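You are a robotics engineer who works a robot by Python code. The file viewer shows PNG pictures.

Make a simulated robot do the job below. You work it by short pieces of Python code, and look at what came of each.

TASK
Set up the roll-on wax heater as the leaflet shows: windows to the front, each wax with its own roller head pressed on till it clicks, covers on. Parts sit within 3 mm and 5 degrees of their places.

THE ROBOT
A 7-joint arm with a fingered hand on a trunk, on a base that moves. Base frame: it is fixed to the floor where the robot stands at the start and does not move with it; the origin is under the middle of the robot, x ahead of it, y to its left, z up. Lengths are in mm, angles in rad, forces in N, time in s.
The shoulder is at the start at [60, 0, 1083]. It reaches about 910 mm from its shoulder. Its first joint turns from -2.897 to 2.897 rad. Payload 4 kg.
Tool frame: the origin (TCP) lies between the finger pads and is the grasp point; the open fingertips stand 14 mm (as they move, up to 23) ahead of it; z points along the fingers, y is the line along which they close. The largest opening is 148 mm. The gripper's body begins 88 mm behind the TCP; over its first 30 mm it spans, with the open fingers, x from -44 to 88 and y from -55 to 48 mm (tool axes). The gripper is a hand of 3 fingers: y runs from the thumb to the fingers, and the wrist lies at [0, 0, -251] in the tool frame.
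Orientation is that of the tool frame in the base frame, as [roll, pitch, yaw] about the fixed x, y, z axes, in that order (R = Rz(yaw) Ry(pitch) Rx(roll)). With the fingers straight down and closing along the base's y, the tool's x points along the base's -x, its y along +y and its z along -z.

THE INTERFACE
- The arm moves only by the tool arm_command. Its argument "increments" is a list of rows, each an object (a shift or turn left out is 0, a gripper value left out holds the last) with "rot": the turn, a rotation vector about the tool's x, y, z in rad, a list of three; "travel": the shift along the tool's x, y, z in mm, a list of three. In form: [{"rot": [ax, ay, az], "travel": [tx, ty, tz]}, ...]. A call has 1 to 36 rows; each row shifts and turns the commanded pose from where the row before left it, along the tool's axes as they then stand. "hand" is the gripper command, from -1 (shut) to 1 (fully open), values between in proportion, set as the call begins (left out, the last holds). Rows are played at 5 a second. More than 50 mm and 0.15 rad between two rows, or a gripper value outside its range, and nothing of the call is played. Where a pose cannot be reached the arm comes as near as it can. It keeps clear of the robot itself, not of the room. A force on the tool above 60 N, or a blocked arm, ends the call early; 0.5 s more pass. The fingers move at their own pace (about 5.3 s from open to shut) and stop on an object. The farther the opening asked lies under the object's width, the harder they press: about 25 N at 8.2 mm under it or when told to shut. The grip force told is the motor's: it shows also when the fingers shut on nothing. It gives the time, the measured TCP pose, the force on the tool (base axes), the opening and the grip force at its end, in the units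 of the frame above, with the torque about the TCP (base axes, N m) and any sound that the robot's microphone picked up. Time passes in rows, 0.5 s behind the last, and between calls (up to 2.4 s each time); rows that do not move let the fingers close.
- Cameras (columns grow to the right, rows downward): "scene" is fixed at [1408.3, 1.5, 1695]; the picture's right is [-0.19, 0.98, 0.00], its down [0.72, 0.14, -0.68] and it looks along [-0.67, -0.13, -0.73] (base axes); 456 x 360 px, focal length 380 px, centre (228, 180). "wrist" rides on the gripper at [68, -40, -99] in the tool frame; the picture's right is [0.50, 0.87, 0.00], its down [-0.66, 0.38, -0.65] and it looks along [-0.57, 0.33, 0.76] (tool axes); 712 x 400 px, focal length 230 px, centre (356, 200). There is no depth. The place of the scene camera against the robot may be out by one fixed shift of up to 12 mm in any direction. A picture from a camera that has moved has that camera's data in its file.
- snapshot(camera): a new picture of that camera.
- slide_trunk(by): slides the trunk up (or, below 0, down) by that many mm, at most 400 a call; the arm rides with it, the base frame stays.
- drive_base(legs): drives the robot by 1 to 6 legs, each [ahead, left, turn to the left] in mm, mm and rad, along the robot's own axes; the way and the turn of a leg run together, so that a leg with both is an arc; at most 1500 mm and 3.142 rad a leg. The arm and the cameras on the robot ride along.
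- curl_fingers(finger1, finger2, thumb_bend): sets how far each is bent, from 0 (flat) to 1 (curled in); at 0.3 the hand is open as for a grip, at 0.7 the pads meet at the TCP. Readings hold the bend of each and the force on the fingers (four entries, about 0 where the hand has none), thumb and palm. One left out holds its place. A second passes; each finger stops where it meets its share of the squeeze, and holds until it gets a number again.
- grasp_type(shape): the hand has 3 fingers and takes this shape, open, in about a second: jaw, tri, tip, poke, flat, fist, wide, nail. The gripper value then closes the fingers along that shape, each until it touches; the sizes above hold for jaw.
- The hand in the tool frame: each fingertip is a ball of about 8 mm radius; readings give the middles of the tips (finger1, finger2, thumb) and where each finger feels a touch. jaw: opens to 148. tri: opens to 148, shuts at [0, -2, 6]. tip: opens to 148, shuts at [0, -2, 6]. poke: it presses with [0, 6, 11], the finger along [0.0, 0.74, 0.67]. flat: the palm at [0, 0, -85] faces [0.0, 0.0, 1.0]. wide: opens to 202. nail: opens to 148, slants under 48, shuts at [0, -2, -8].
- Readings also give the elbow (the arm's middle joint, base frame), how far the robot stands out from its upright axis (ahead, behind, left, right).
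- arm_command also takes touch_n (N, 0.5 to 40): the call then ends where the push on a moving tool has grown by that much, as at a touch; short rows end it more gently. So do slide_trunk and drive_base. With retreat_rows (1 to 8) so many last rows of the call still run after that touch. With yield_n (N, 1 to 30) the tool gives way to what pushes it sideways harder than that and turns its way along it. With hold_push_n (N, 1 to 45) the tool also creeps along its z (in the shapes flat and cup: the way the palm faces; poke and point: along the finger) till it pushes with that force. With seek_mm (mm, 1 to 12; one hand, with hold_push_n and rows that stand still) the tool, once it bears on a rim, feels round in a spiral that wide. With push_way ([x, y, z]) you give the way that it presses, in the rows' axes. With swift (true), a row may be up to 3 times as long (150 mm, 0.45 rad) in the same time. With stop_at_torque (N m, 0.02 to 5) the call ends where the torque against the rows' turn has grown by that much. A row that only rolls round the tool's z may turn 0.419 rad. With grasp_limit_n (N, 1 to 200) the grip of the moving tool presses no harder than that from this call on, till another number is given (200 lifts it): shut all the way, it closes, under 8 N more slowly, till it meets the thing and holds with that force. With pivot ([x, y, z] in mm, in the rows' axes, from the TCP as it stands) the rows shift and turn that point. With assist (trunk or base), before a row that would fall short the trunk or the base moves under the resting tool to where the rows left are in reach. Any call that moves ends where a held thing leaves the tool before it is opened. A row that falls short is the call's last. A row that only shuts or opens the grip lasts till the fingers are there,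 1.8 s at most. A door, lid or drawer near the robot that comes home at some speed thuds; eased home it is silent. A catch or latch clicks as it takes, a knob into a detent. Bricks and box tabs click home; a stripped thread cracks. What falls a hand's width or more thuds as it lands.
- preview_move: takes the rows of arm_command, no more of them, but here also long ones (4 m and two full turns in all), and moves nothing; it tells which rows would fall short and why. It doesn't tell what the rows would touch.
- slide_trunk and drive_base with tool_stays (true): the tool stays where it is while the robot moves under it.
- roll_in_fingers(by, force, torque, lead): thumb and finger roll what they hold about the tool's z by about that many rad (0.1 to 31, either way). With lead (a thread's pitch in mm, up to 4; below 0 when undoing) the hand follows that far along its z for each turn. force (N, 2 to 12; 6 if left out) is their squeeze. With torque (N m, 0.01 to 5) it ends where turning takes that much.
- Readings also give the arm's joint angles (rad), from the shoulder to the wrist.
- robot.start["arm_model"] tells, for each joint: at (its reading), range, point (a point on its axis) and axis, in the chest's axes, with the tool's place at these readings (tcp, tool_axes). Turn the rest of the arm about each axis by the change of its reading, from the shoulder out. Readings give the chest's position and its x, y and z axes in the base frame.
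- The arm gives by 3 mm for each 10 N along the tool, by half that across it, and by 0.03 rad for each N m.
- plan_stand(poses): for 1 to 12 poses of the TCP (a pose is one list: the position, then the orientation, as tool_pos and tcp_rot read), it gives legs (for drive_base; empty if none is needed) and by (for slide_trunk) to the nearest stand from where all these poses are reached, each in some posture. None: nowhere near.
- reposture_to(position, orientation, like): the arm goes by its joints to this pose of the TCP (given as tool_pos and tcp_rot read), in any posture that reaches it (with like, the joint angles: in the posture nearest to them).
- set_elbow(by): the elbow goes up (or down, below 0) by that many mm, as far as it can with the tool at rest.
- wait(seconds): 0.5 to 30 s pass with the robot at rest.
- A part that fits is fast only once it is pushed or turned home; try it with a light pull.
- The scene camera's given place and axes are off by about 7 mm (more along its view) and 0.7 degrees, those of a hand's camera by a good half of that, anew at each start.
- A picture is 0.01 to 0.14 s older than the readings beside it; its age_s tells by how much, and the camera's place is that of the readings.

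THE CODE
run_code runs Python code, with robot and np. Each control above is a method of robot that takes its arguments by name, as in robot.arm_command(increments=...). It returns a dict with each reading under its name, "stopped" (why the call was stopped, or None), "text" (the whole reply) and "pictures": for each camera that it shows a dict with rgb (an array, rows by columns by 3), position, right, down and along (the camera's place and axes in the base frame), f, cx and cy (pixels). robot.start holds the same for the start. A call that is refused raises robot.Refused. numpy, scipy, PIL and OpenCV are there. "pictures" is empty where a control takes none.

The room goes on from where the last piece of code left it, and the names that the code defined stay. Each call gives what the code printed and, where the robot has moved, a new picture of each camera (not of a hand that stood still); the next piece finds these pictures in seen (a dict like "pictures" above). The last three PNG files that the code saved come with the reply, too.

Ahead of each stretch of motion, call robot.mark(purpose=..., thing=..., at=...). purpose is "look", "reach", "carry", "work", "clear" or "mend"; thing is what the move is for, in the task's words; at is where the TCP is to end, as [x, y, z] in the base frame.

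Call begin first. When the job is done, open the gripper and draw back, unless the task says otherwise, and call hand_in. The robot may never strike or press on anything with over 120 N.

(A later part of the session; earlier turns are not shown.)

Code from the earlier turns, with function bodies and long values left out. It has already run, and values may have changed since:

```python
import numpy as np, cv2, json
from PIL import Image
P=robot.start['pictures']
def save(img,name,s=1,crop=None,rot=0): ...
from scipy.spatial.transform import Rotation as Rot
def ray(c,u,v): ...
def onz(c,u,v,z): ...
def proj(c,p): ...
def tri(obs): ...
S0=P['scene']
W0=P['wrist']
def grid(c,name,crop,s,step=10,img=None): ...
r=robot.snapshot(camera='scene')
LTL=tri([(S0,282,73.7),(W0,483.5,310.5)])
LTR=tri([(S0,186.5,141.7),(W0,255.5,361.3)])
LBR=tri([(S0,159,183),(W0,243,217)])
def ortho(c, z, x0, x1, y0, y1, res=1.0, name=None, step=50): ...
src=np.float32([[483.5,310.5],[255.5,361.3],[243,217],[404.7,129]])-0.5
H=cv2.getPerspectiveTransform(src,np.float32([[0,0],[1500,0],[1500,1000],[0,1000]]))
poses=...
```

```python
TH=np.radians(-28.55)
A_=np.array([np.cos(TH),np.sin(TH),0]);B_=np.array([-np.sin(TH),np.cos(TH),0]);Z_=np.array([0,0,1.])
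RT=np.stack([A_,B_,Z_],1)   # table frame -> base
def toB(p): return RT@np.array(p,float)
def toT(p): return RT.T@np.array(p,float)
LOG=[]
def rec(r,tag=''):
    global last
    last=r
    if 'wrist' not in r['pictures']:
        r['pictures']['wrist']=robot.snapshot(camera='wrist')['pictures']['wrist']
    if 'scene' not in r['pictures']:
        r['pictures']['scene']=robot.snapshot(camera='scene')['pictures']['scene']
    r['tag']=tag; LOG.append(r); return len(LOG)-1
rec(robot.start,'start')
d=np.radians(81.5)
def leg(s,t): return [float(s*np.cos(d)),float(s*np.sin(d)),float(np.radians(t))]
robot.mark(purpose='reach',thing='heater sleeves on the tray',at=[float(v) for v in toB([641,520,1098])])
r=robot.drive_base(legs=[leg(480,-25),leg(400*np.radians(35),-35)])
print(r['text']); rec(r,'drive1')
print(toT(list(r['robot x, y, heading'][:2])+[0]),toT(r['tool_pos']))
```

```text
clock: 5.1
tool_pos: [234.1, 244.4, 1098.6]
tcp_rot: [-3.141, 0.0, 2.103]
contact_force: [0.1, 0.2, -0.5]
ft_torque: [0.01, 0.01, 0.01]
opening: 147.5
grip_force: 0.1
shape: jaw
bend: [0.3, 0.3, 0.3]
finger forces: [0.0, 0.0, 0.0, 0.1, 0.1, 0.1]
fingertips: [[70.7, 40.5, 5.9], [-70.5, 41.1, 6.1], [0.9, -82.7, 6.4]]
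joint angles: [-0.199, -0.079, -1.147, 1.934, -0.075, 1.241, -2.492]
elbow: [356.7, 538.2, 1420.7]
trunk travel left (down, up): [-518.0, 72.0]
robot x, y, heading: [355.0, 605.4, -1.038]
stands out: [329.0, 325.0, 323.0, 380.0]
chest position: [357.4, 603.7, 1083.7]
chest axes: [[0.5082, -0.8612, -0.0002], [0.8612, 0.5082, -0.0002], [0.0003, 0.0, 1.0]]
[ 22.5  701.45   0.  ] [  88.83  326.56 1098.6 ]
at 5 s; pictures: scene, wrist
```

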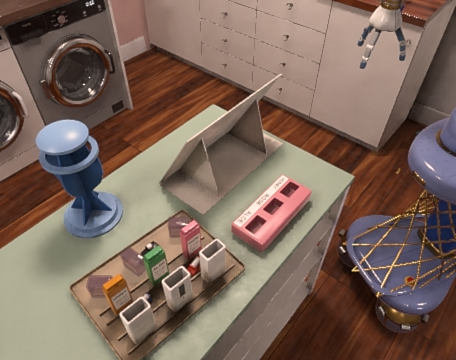

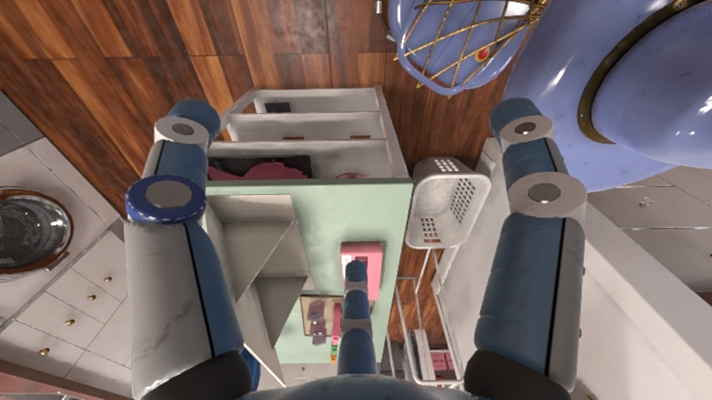

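```python
def camT(c):
    d=dict(c)
    for k in ('position','right','down','along'): d[k]=toT(c[k])
    return d
W1=camT(LOG[-1]['pictures']['wrist']); S1=camT(LOG[-1]['pictures']['scene'])
ortho(W1,0,-300,2700,-600,2000,2.4,'a.png',step=200)
grid(W1,'b.png',(330,60,600,400),4)
ortho(S1,100,-600,1200,0,1300,1.5,'c.png',step=100)
print(W1['position'])
```

```text
[   9.37  327.39 1199.4 ]
at 5 s; pictures: a.png, b.png, c.png
```

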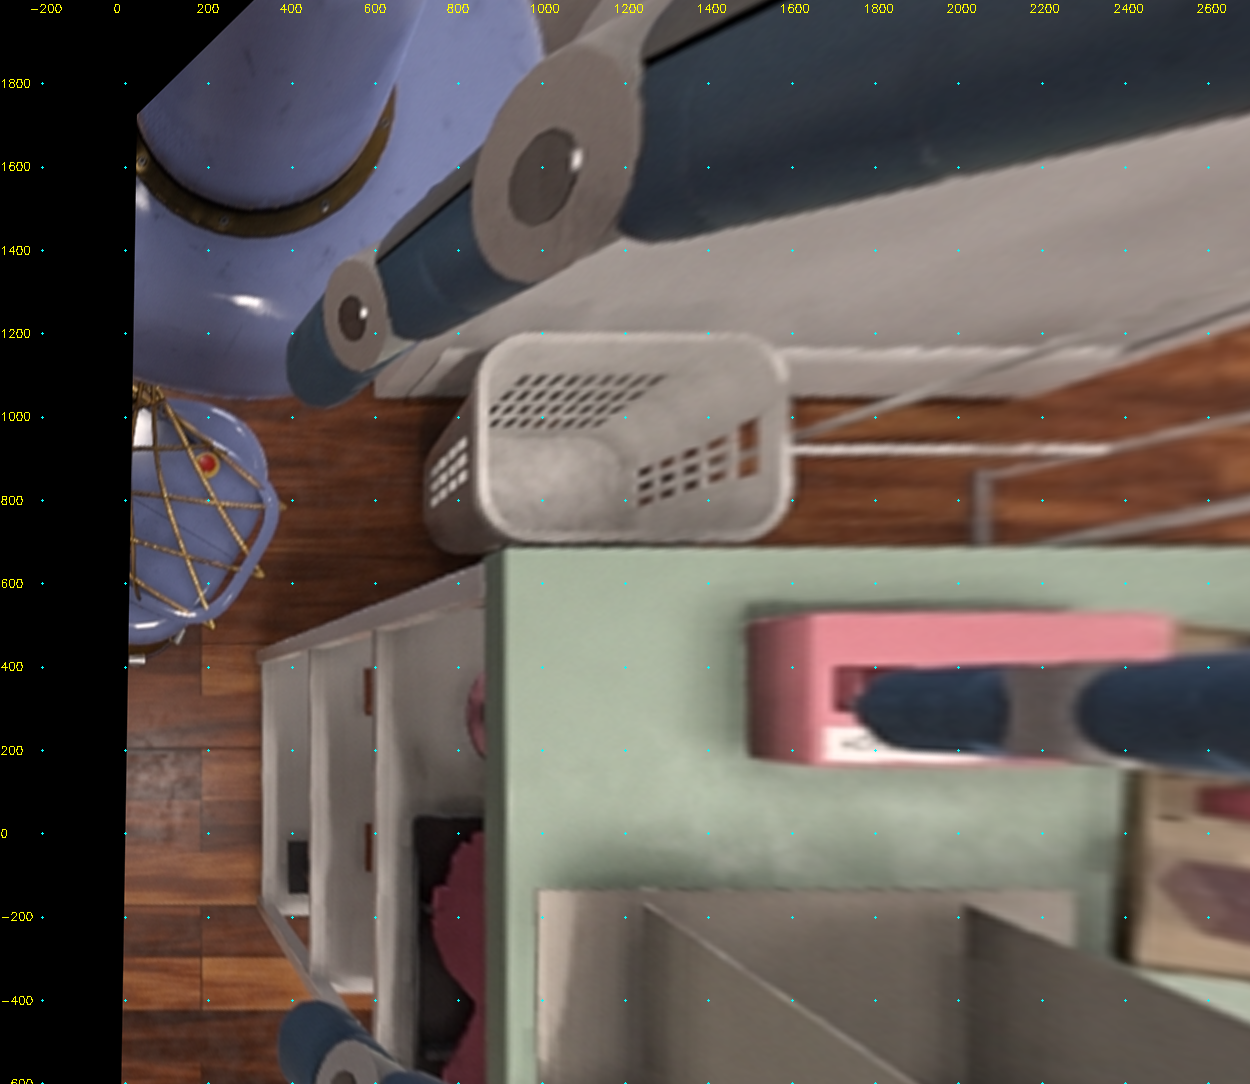

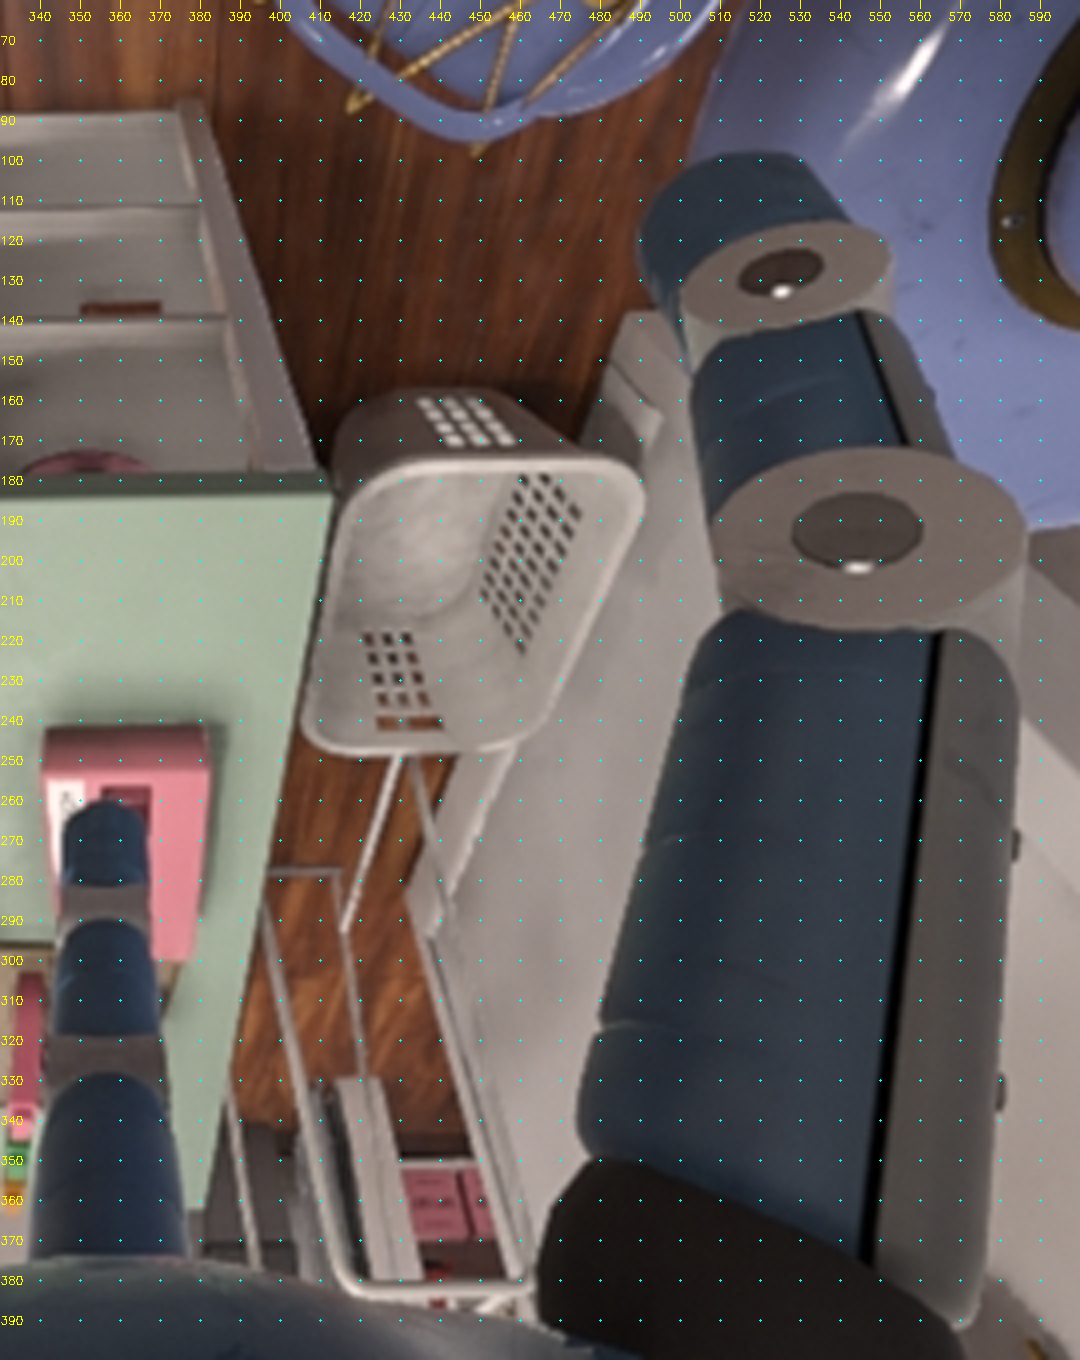

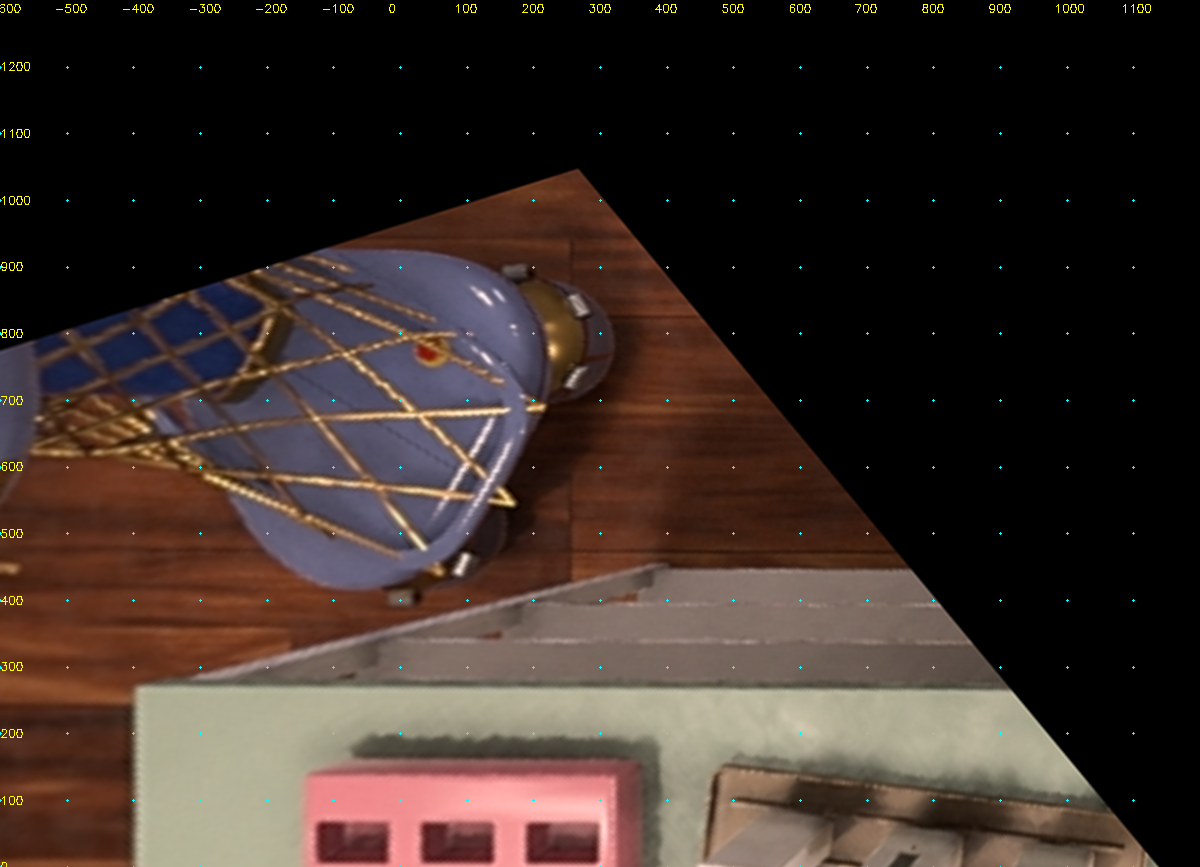

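```python
W0T=camT(W0);S0T=camT(S0)
ortho(W0T,0,0,2700,-1600,600,2.2,'a.png',step=200)
ortho(W1,0,-100,2700,-1800,400,2.2,'b.png',step=200)
def Rtool(yaw_deg,tilt_deg):
    # T frame. yaw 0: tool y (thumb->fingers) along +b, tool x along -a; tilt: fingers lean toward tool +y
    R0=np.array([[-1,0,0],[0,1,0],[0,0,-1.]])
    return Rot.from_euler('z',yaw_deg,degrees=True).as_matrix()@Rot.from_euler('x',tilt_deg,degrees=True).as_matrix()@R0
def pose6(p,R): return [float(v) for v in list(toB(p))+list(Rot.from_matrix(RT@R).as_euler('xyz'))]
def land(legs):
    x,y,h=last['robot x, y, heading']; p=np.array([x,y])
    for f,l,t in legs:
        for i in range(100):
            hh=h+t*(i+.5)/100; p=p+np.array([np.cos(hh)*f-np.sin(hh)*l,np.sin(hh)*f+np.cos(hh)*l])/100
        h+=t
    return toT([p[0],p[1],0])[:2],round(np.degrees(h-TH))
for nm,p in dict(honey=[533,330,930],aloe=[703,330,930],sl1=[850,320,900],sl3=[1090,290,900],cov3=[1100,120,830]).items():
    for t in (0,30):
        q=robot.plan_stand(poses=[pose6(p,Rtool(0,t))])
        print(nm,t,q['legs'],q['by'],land(q['legs']) if q['legs'] is not None else None)
print('far end',onz(W1,381,362,795))
print('blue top',tri([(S0T,62.5,136),(W0T,50,378)]), onz(S0T,93.5,214,797))
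```

```text
honey 0 [[75.0, 0.0, 0.0]] 0.0 (array([ 86.84, 662.91]), -31)
honey 30 [[150.0, -300.0, 0.0]] 0.0 (array([ -2.99, 367.01]), -31)
aloe 0 [[225.0, 225.0, 0.0]] 0.0 (array([331.14, 778.84]), -31)
aloe 30 [[375.0, -450.0, 0.0], [0.0, 0.0, 0.524]] 0.0 (array([112.94, 122.7 ]), -1)
sl1 0 None None None
sl1 30 None None None
sl3 0 None None None
sl3 30 [[1200.0, -600.0, 0.0], [0.0, 0.0, 1.571]] 0.0 (array([ 743.59, -429.93]), 59)
cov3 0 [[1200.0, -600.0, 0.0], [0.0, 0.0, 0.524]] 0.0 (array([ 743.59, -429.93]), -1)
cov3 30 [[1200.0, -600.0, 0.0], [0.0, 0.0, 0.262]] 0.0 (array([ 743.59, -429.93]), -16)
far end [1633.19  449.32  795.  ]
blue top (array([ 955.66,  -71.61, 1106.62]), [array([-0.6, -0.6]), array([ 2. , -0.9])]) [955.56 -80.   797.  ]
at 5 s; pictures: scene, wrist, a.png, b.png
```

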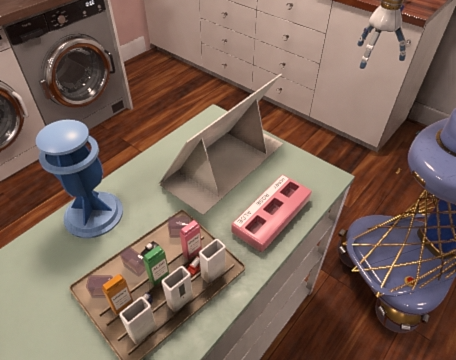

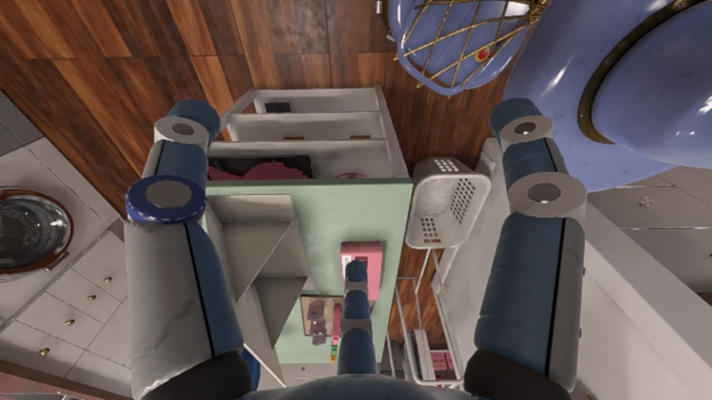

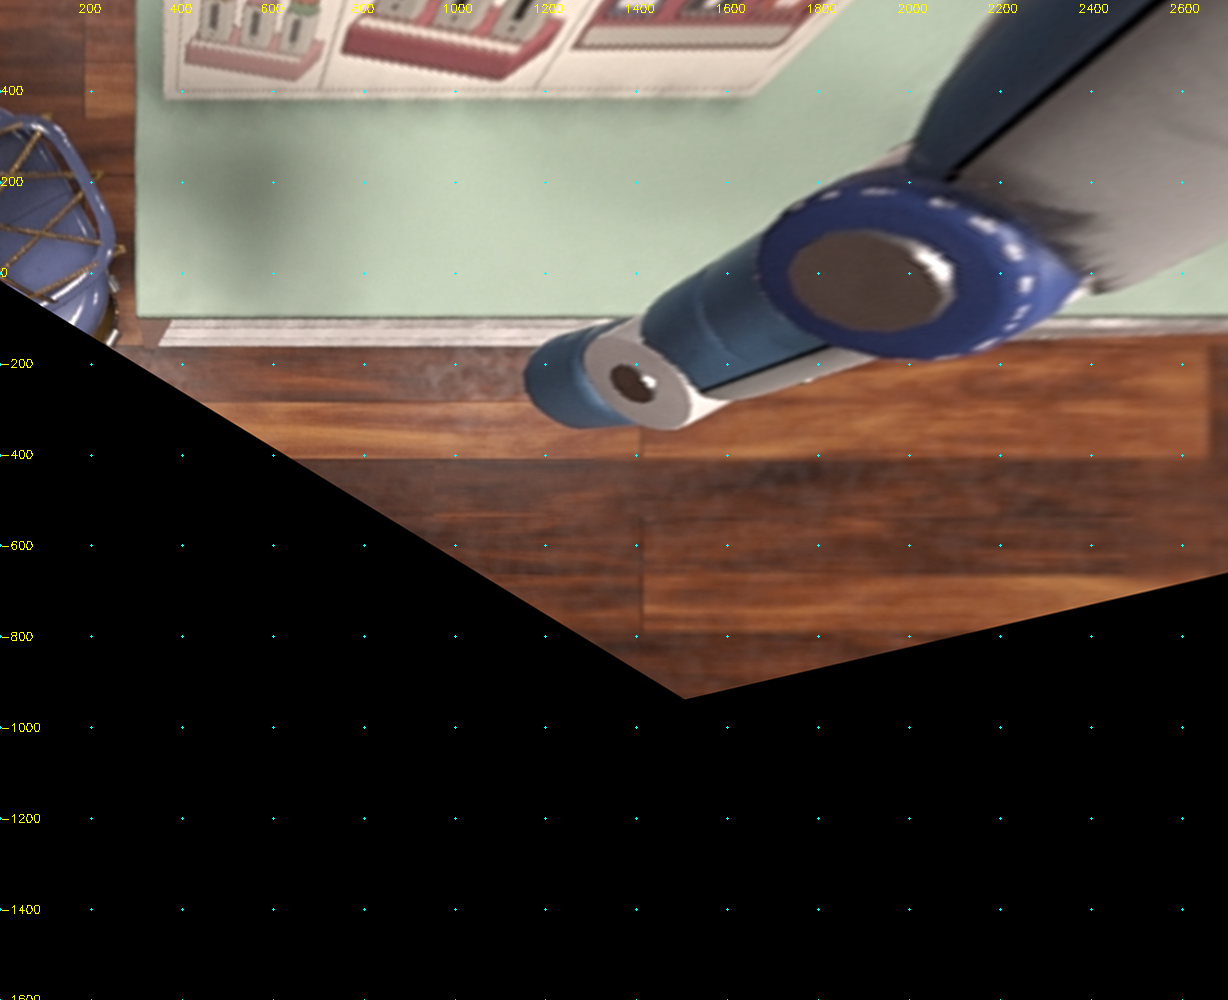

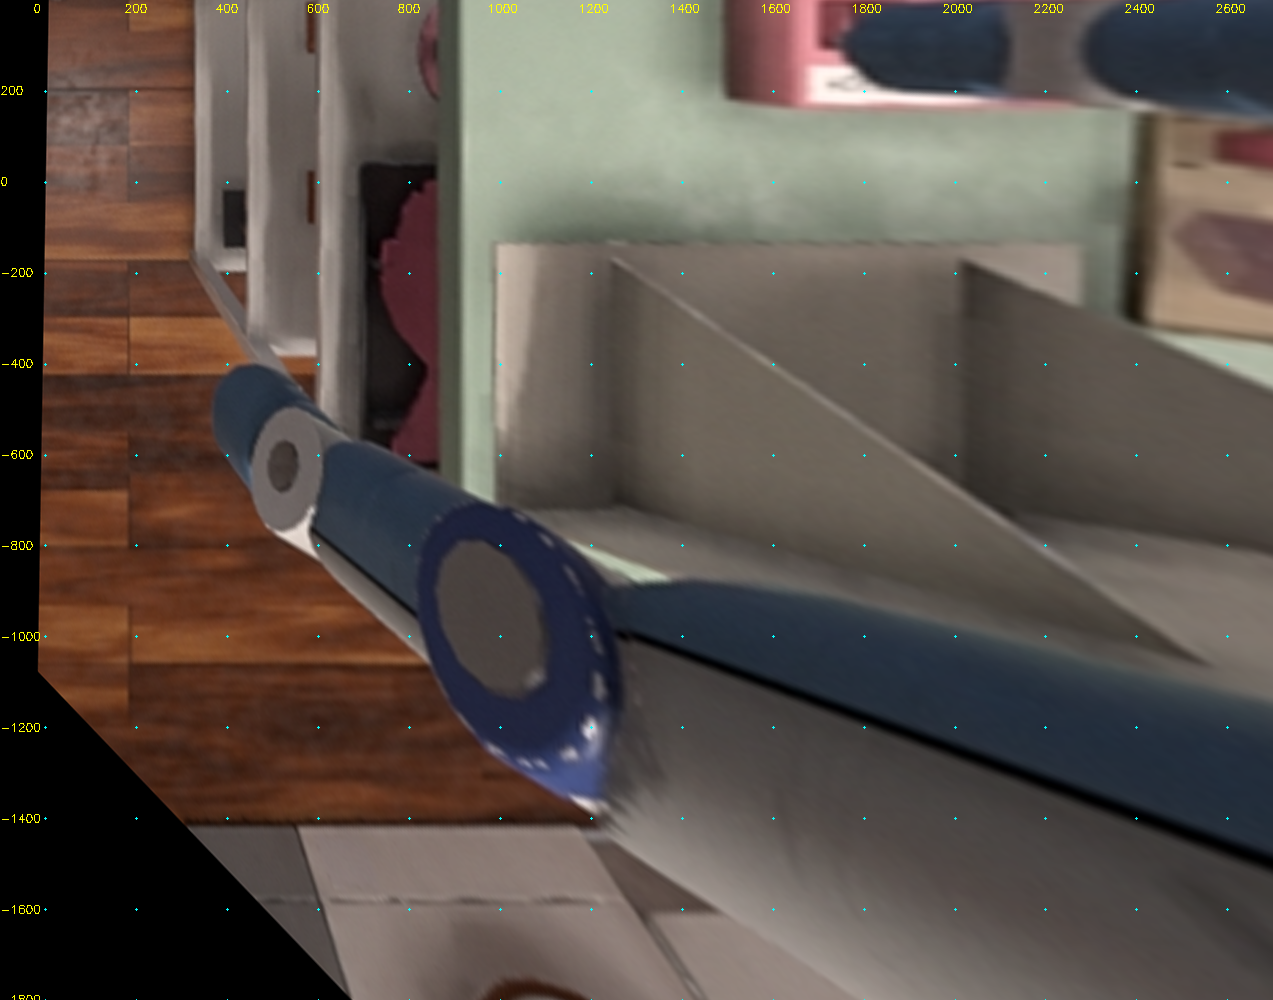

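```python
grid(S1,'a.png',(310,100,456,350),6)
def cur(r=None):
    r=r or last
    return toT(r['tool_pos']), RT.T@Rot.from_euler('xyz',r['tcp_rot']).as_matrix()
def rows_from(p0,R0,wps):
    rows=[]
    for p,R in wps:
        rows.append(dict(travel=[float(v) for v in R0.T@(np.array(p)-p0)],rot=[float(v) for v in Rot.from_matrix(R0.T@R).as_rotvec()]))
        p0,R0=np.array(p,float),R
    return rows
p0,R0=cur()
x,y,h=last['robot x, y, heading']; c0=toT([x,y,0]); Rz=Rot.from_euler('z',h-TH-np.pi/2).as_matrix()
for lat,ah,z in [(0,761,905),(-207,761,905),(-207,761,980),(-240,761,905),(-280,761,905),(330,721,905),(0,800,860),(0,815,860)]:
    q=robot.preview_move(increments=rows_from(p0,R0,[(c0+Rz@np.array([0,550,1100]),Rz@Rtool(0,24)),(c0+Rz@np.array([lat,ah,z]),Rz@Rtool(0,24))]))
    w=np.array([lat,ah-60,z-1083])-251*Rtool(0,24)[:,2]
    print(lat,ah,z,round(np.linalg.norm(w)),q['text'])
```

```text
0 761 905 601 every row is in reach
fingertips at the last pose, as now bent (base frame): [[822.0, -47.0, 917.0], [700.0, -119.0, 917.0], [704.0, 13.0, 867.0]]
-207 761 905 636 every row is in reach
fingertips at the last pose, as now bent (base frame): [[1001.0, 58.0, 917.0], [878.0, -14.0, 917.0], [882.0, 119.0, 867.0]]
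-207 761 980 646 every row is in reach
fingertips at the last pose, as now bent (base frame): [[1001.0, 58.0, 992.0], [878.0, -14.0, 992.0], [882.0, 119.0, 942.0]]
-240 761 905 647 every row is in reach
fingertips at the last pose, as now bent (base frame): [[1029.0, 75.0, 917.0], [907.0, 3.0, 917.0], [911.0, 136.0, 867.0]]
-280 761 905 663 every row is in reach
fingertips at the last pose, as now bent (base frame): [[1063.0, 95.0, 917.0], [941.0, 23.0, 917.0], [945.0, 156.0, 867.0]]
330 721 905 651 every row is in reach
fingertips at the last pose, as now bent (base frame): [[518.0, -181.0, 917.0], [396.0, -253.0, 917.0], [400.0, -120.0, 867.0]]
0 800 860 638 every row is in reach
fingertips at the last pose, as now bent (base frame): [[842.0, -81.0, 872.0], [720.0, -153.0, 872.0], [724.0, -20.0, 822.0]]
0 815 860 653 every row is in reach
fingertips at the last pose, as now bent (base frame): [[850.0, -94.0, 872.0], [728.0, -166.0, 872.0], [732.0, -33.0, 822.0]]
at 5 s; pictures: scene, wrist, a.png
```

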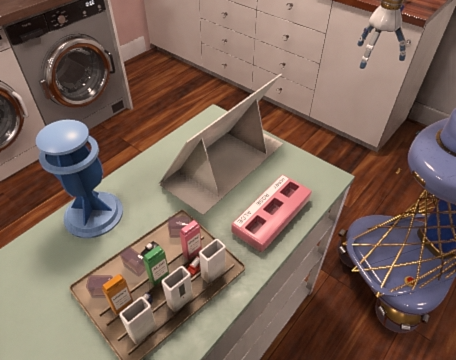

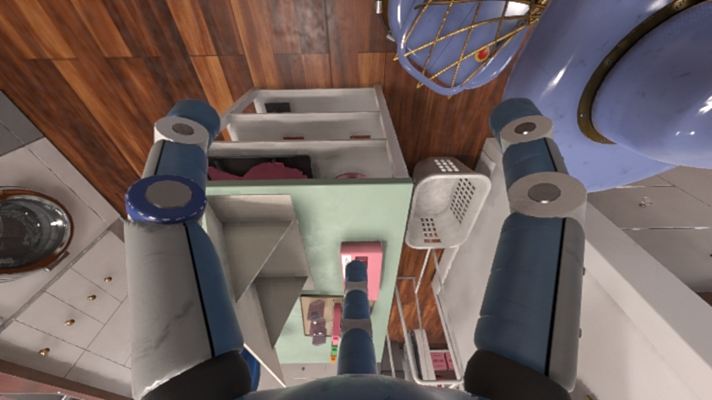

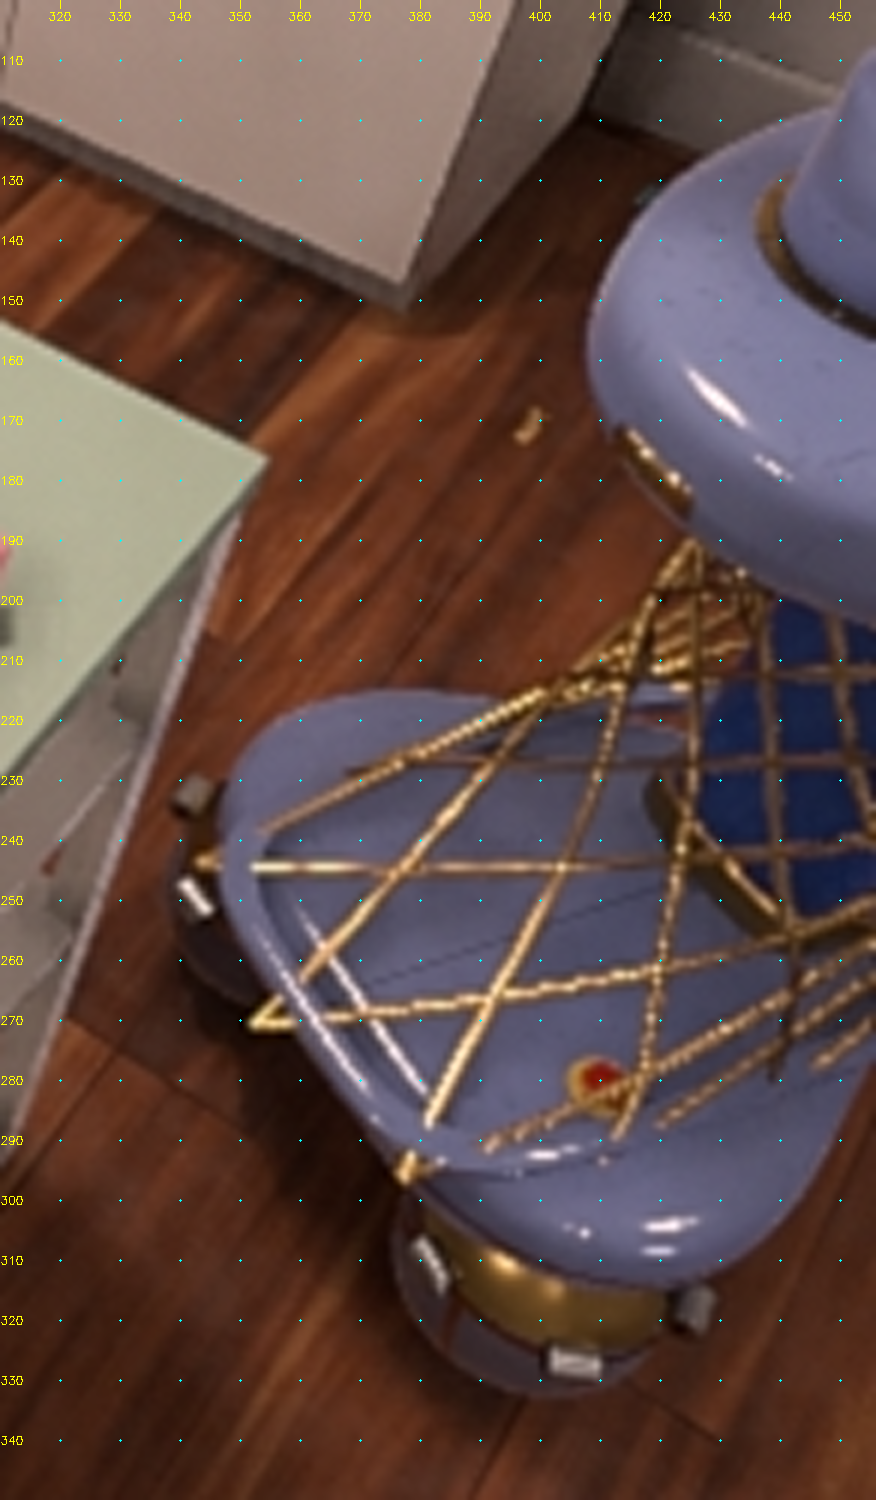

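```python
Rr=Rot.from_euler('z',h-TH).as_matrix()
for s,w in [((352,270.5),(417,87)),((377.5,297),(448,99)),((343,243),(393,60)),((410,280),(482,54))]:
    p,e=tri([(S1,*s),(W1,*w)]); print(Rr.T@(p-c0),e)
for uv in [(376,308),(400,333),(404,307),(338,250),(360,247),(426,318),(342,232)]:
    print(uv,Rr.T@(onz(S1,*uv,95)-c0))
for lat,ah,z in [(0,825,860),(0,835,860),(0,850,860)]:
    q=robot.preview_move(increments=rows_from(p0,R0,[(c0+Rz@np.array([0,550,1100]),Rz@Rtool(0,24)),(c0+Rz@np.array([lat,ah,z]),Rz@Rtool(0,24))]))
    w=np.array([lat,ah-60,z-1083])-251*Rtool(0,24)[:,2]
    print(lat,ah,z,round(np.linalg.norm(w)),q['text'])
# part heights from the scene camera: vertical edges
def vert(c,bot,top,z0):
    p=onz(c,*bot,z0); o,d=ray(c,*top); t=((p-o)[:2]@d[:2])/(d[:2]@d[:2]); return p,o+t*d
for nm,b,t in [('sl1',(208.5,283.5),(207.5,260)),('sl2',(174,312.5),(170.3,289.5)),('sl3',(136,344.5),(128.3,323.5)),('aloe',(154.5,286),(148.5,261.5)),('heater',(262,252),(263,243))]:
    print(nm,vert(S1,b,t,799))
for nm,uv,z in [('sl1',(212.5,249.5),895),('sl2',(176.3,278),895),('sl3',(135.3,310.3),895),('rose',(189.5,226.5),915),('aloe',(153.5,252.5),915),('honey',(112.3,281.5),915),('c1',(180,222),835),('c2',(134,258),835),('c3',(101,282),835),('black',(149,246),825),('red',(196,262),825),('blue',(143,299),825)]:
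    print(nm,onz(S1,*uv,z))
```

```text
[281.    -0.68 242.97] [array([0.4, 0.1]), array([-0.4,  0.1])]
[251.5  136.81 243.77] [array([-0.4, -0.1]), array([ 0.4, -0.1])]
[ 250.91 -133.43  250.31] [array([-0.4, -0.1]), array([ 0.5, -0.2])]
[ 82.72 122.5  254.57] [array([0.5, 0. ]), array([-0.7,  0.2])]
(376, 308) [203.77 131.65  95.  ]
(400, 333) [172.34 258.01  95.  ]
(404, 307) [ 85.23 168.44  95.  ]
(338, 250) [ 207.44 -183.64   95.  ]
(360, 247) [  95.95 -162.81   95.  ]
(426, 318) [ 27.02 241.12  95.  ]
(342, 232) [ 132.76 -270.95   95.  ]
0 825 860 663 every row is in reach
fingertips at the last pose, as now bent (base frame): [[855.0, -102.0, 872.0], [733.0, -174.0, 872.0], [737.0, -42.0, 822.0]]
0 835 860 673 would fall short: row 2 (row 2: the arm is stretched; short by 6.0 mm and 0.0 rad; no clear posture reaches the last pose from here; it does with the base 100.0 mm ahead and 0.0 to the left; it does with the tool turned by [-0.227, -0.14, 0.0] rad about the base axes; with assist the robot looks for a place from which the rows are in reach)
fingertips at the last pose, as now bent (base frame): [[860.0, -111.0, 872.0], [738.0, -183.0, 872.0], [742.0, -50.0, 822.0]]
0 850 860 688 would fall short: row 2 (row 2: the arm is stretched; short by 25.0 mm and 0.0 rad; no clear posture reaches the last pose from here; it does with the base 100.0 mm ahead and 0.0 to the left; it does with the tool turned by [-0.454, -0.262, 0.0] rad about the base axes; with assist the robot looks for a place from which the rows are in reach)
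fingertips at the last pose, as now bent (base frame): [[868.0, -124.0, 872.0], [745.0, -196.0, 872.0], [749.0, -63.0, 822.0]]
sl1 (array([905.91, 334.67, 799.  ]), array([904.53, 336.03, 913.11]))
sl2 (array([1016.93,  321.36,  799.  ]), array([1013.56,  323.5 ,  915.36]))
sl3 (array([1126.29,  308.35,  799.  ]), array([1122.17,  309.64,  912.19]))
aloe (array([999.35, 233.13, 799.  ]), array([996.96, 234.43, 916.69]))
heater (array([742.09, 384.71, 799.  ]), array([742.2 , 384.52, 842.92]))
sl1 [867.01 317.97 895.  ]
sl2 [978.65 304.38 895.  ]
sl3 [1090.85  290.77  895.  ]
rose [862.44 237.7  915.  ]
aloe [972.28 224.35 915.  ]
honey [1083.08  209.26  915.  ]
c1 [829.89 161.72 835.  ]
c2 [988.87 151.56 835.  ]
c3 [1086.09  141.15  835.  ]
black [935.67 148.04 825.  ]
red [890.72 278.84 825.  ]
blue [1047.42  249.81  825.  ]
at 5 s; pictures: scene, wrist
```

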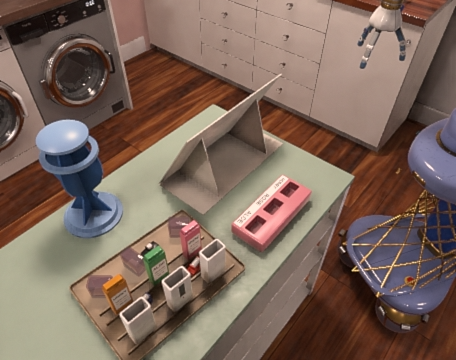

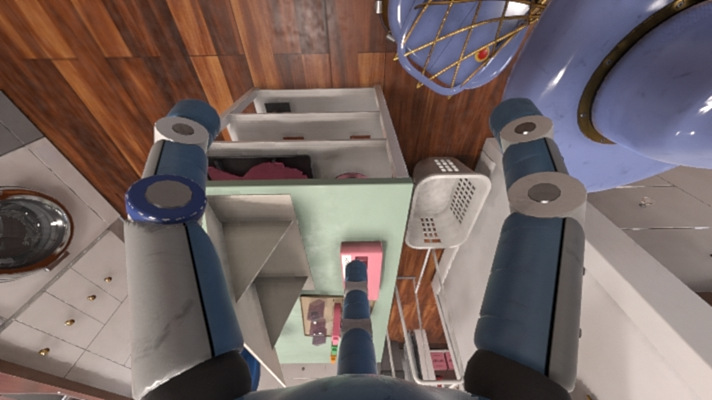

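```python
def baseT(r=None):
    r=r or last
    c=toT(r['chest position']); ax=toT(r['chest axes'][0])
    return c[:2],np.arctan2(ax[1],ax[0])
def leg_to(p,h,q,h2):
    t=h2-h; dv=np.array(q,float)-p
    k=1 if abs(t)<1e-6 else (t/2)/np.sin(t/2)
    m=h+t/2
    return [float(k*(np.cos(m)*dv[0]+np.sin(m)*dv[1])),float(k*(-np.sin(m)*dv[0]+np.cos(m)*dv[1])),float(t)]
def mark(purpose,thing,p): robot.mark(purpose=purpose,thing=thing,at=[round(float(v),1) for v in toB(p)])
mark('mend','free side of the table, to reach the sleeves',[824,-319,1163])
r=robot.slide_trunk(by=65); rec(r,'trunk')
p,hh=baseT(); print(p,np.degrees(hh))
r=robot.drive_base(legs=[leg_to(p,hh,[-65,-170],0),leg_to(np.array([-65,-170]),0,[500,-575],np.pi/2)])
print(r['text']); rec(r,'drive2'); print(baseT(),cur()[0])
```

```text
[ 25.31 701.72] -30.866513084900603
clock: 16.2
tool_pos: [532.6, -676.5, 1163.8]
tcp_rot: [3.141, 0.0, -2.074]
contact_force: [0.6, 0.1, -0.7]
ft_torque: [-0.01, -0.01, 0.01]
opening: 147.5
grip_force: 0.1
shape: jaw
bend: [0.3, 0.3, 0.3]
finger forces: [0.1, 0.0, 0.0, 0.0, 0.0, 0.0]
fingertips: [[70.7, 40.5, 5.9], [-70.5, 41.1, 6.1], [0.9, -82.7, 6.4]]
joint angles: [-0.199, -0.079, -1.145, 1.934, -0.075, 1.243, -2.492]
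elbow: [219.0, -718.4, 1485.1]
trunk travel left (down, up): [-583.0, 7.0]
robot x, y, heading: [160.4, -753.0, 1.071]
stands out: [328.0, 346.0, 325.0, 380.0]
chest position: [161.1, -751.0, 1146.3]
chest axes: [[0.4807, 0.8769, 0.0], [-0.8769, 0.4807, -0.0005], [-0.0005, 0.0002, 1.0]]
cut short: leg 2
(array([ 500.43, -582.68]), np.float64(1.5676421639028313)) [ 791.15 -339.69 1163.8 ]
at 16 s; pictures: scene, wrist
```

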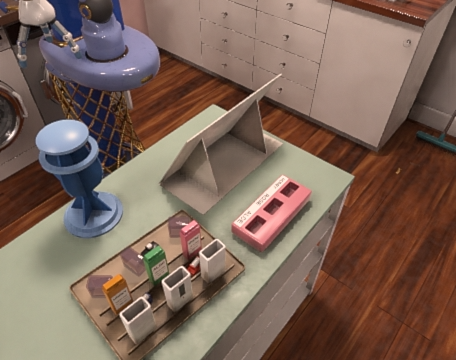

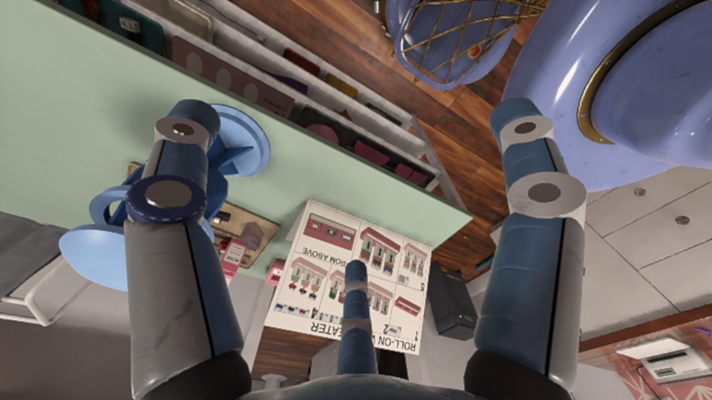

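```python
print(r['stopped'],[k for k in r if k not in robot.start])
W2=camT(last['pictures']['wrist']);S2=camT(last['pictures']['scene'])
grid(W2,'a.png',(200,90,490,370),4.5)
print('corner',tri([(S0T,213.3,103.7),(W0T,372.3,28.5),(W2,472,220)]))
print('corner2',tri([(S0T,354.7,176.7),(W0T,475.3,254),(W1,413.3,183.3)]))
print('leafTL',tri([(S0T,282,73.7),(W0T,483.5,310.5),(W2,419,355)]))
print('leafTR',tri([(S0T,186.5,141.7),(W0T,255.5,361.3),(W2,263.5,325)]))
print(np.abs(S2['rgb'][170:,60:350].astype(int)-S0['rgb'][170:,60:350]).mean())
```

```text
None ['cut short']
corner (array([ 310.63, -166.41,  802.52]), [array([ 0.8, -1. ]), array([-0.9,  2.1]), array([-0.2, -1.5])])
corner2 (array([310.71, 447.35, 794.99]), [array([ 0.9, -0.9]), array([-1.7, -0.3]), array([ 0. , -0.6])])
leafTL (array([ 327.93,  136.04, 1065.17]), [array([ 0., -2.]), array([ 0.4, -2.6]), array([-2.1, -1. ])])
leafTR (array([ 746.08,  136.67, 1067.02]), [array([ 1.4, -1.4]), array([-0.5, -0.9]), array([-1.6, -1. ])])
1.4821778584392014
at 16 s; pictures: a.png
```

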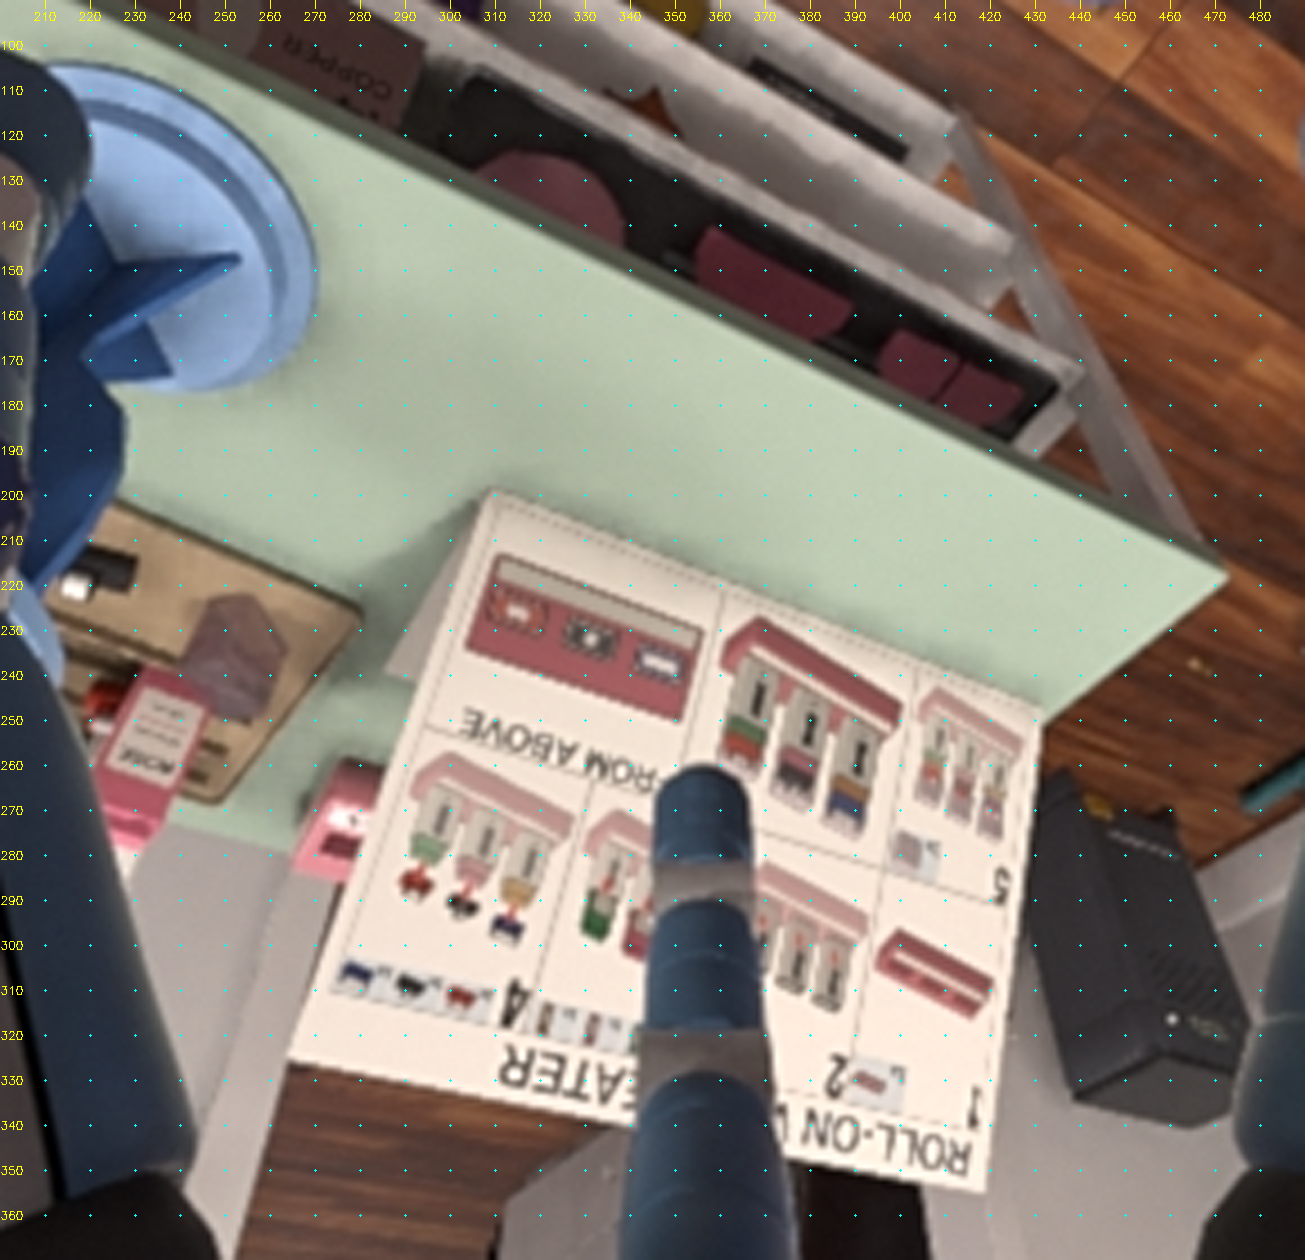

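```python
p,hh=baseT()
mark('reach','heater sleeves on the tray',[1109,-223,1164])
r=robot.drive_base(legs=[leg_to(p,hh,[820,-469],hh)])
print(r['text']); rec(r,'drive3'); print(baseT(),cur()[0])
```

```text
clock: 18.6
tool_pos: [867.1, -731.2, 1163.2]
tcp_rot: [3.139, -0.001, -2.076]
contact_force: [0.3, 0.3, -0.1]
ft_torque: [-0.05, 0.01, 0.0]
opening: 147.5
grip_force: 0.0
shape: jaw
bend: [0.3, 0.3, 0.3]
finger forces: [0.1, 0.1, 0.1, 0.1, 0.0, 0.0]
fingertips: [[70.7, 40.5, 5.9], [-70.5, 41.1, 6.1], [0.9, -82.7, 6.4]]
joint angles: [-0.199, -0.079, -1.145, 1.934, -0.075, 1.243, -2.492]
elbow: [551.7, -771.6, 1483.8]
trunk travel left (down, up): [-583.0, 7.0]
robot x, y, heading: [494.8, -807.3, 1.065]
stands out: [329.0, 308.0, 320.0, 381.0]
chest position: [495.8, -805.4, 1147.9]
chest axes: [[0.483, 0.8756, -0.0002], [-0.8756, 0.483, 0.0004], [0.0005, -0.0001, 1.0]]
(array([ 820.43, -470.51]), np.float64(1.565000368227337)) [1111.12 -227.88 1163.2 ]
at 19 s; pictures: scene, wrist
```

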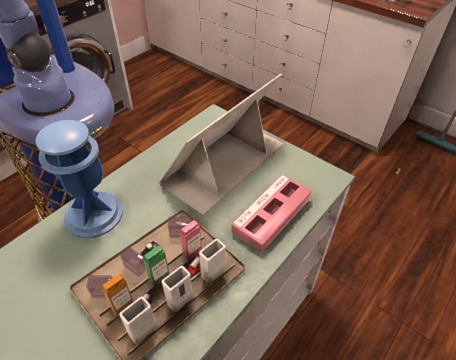

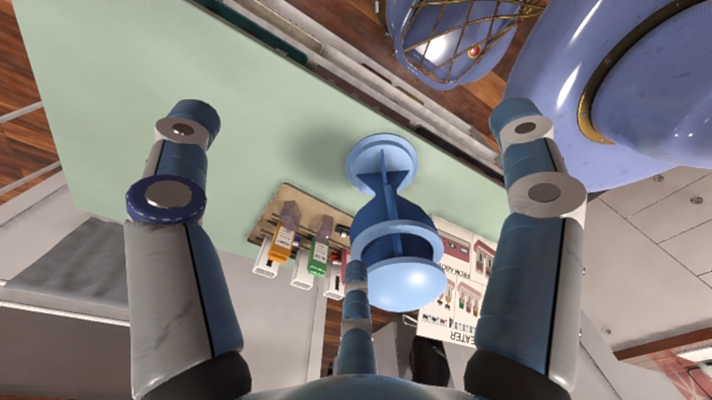

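```python
W3=camT(last['pictures']['wrist']);S3=camT(last['pictures']['scene'])
def overlay(c,name,crop,s,polys,col=(0,255,0),rot=0,gamma=1,ticks=True,ret=False):
    x0,y0,x1,y1=crop
    im=c['rgb'][y0:y1,x0:x1]
    if gamma!=1: im=(255*(im/255.)**gamma).astype(np.uint8)
    im=cv2.resize(np.ascontiguousarray(im),None,fx=s,fy=s,interpolation=cv2.INTER_CUBIC)
    for pl in polys:
        cc=col
        if isinstance(pl,tuple): pl,cc=pl
        pl=np.array(pl,float)
        if ((pl-c['position'])@c['along']).min()<5: continue
        uv=(proj(c,pl)-[x0,y0])*s-0.5
        cv2.polylines(im,[np.round(uv*16).astype(np.int32)],False,cc,1,cv2.LINE_AA,4)
    if ticks:
        st=10 if s>=3.5 else 20
        for x in range((x0//st+1)*st,x1,st):
            X=int((x-x0)*s); cv2.line(im,(X,0),(X,8),(255,255,0),1); cv2.putText(im,str(x),(X-12,20),0,0.38,(255,255,0),1)
        for y in range((y0//st+1)*st,y1,st):
            Y=int((y-y0)*s); cv2.line(im,(0,Y),(6,Y),(255,255,0),1); cv2.putText(im,str(y),(8,Y+4),0,0.38,(255,255,0),1)
    if rot: im=np.rot90(im,rot)
    if ret: return im
    Image.fromarray(im).save(name)
def circ(c,r,z): 
    t=np.linspace(0,2*np.pi,60); return np.stack([c[0]+r*np.cos(t),c[1]+r*np.sin(t),z+0*t],1)
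bl=[circ((956,-76),85,797),circ((956,-76),55,1108),circ((956,-76),67,1050)]
overlay(W3,'a.png',(240,120,470,330),6,bl)
overlay(S3,'b.png',(0,0,150,250),5,bl)
AM=robot.start['arm_model']
def fk(q,r=None):
    r=r or last
    R=np.eye(3);t=np.zeros(3);pts=[];axs=[]
    for i in range(7):
        p=np.array(AM['point'][i]);ax=np.array(AM['axis'][i]);ax=ax/np.linalg.norm(ax)
        pts.append(R@p+t);axs.append(R@ax)
        Ri=Rot.from_rotvec(ax*(q[i]-AM['at'][i])).as_matrix()
        t=t+R@(p-Ri@p);R=R@Ri
    pts.append(R@np.array(AM['tcp'])+t)
    C=np.array(r['chest axes']).T
    return np.array([toT(C@p+r['chest position']) for p in pts]), RT.T@C@R@np.array(AM['tool_axes']).T
print(fk(last['joint angles']),cur())
```

```text
(array([[ 820.7 , -410.53,  986.19],
       [ 820.78, -410.51, 1148.09],
       [ 822.4 , -418.34, 1248.78],
       [ 855.78, -415.4 , 1484.76],
       [ 945.14, -351.7 , 1485.68],
       [1111.44, -226.59, 1414.45],
       [1111.18, -226.61, 1344.45],
       [1110.76, -226.78, 1163.75]]), array([[-0.01, -1.  , -0.  ],
       [-1.  ,  0.01, -0.  ],
       [ 0.  ,  0.  , -1.  ]])) (array([1111.12, -227.88, 1163.2 ]), array([[-0.01, -1.  , -0.  ],
       [-1.  ,  0.01, -0.  ],
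       [ 0.  ,  0.  , -1.  ]]))
at 19 s; pictures: a.png, b.png
```

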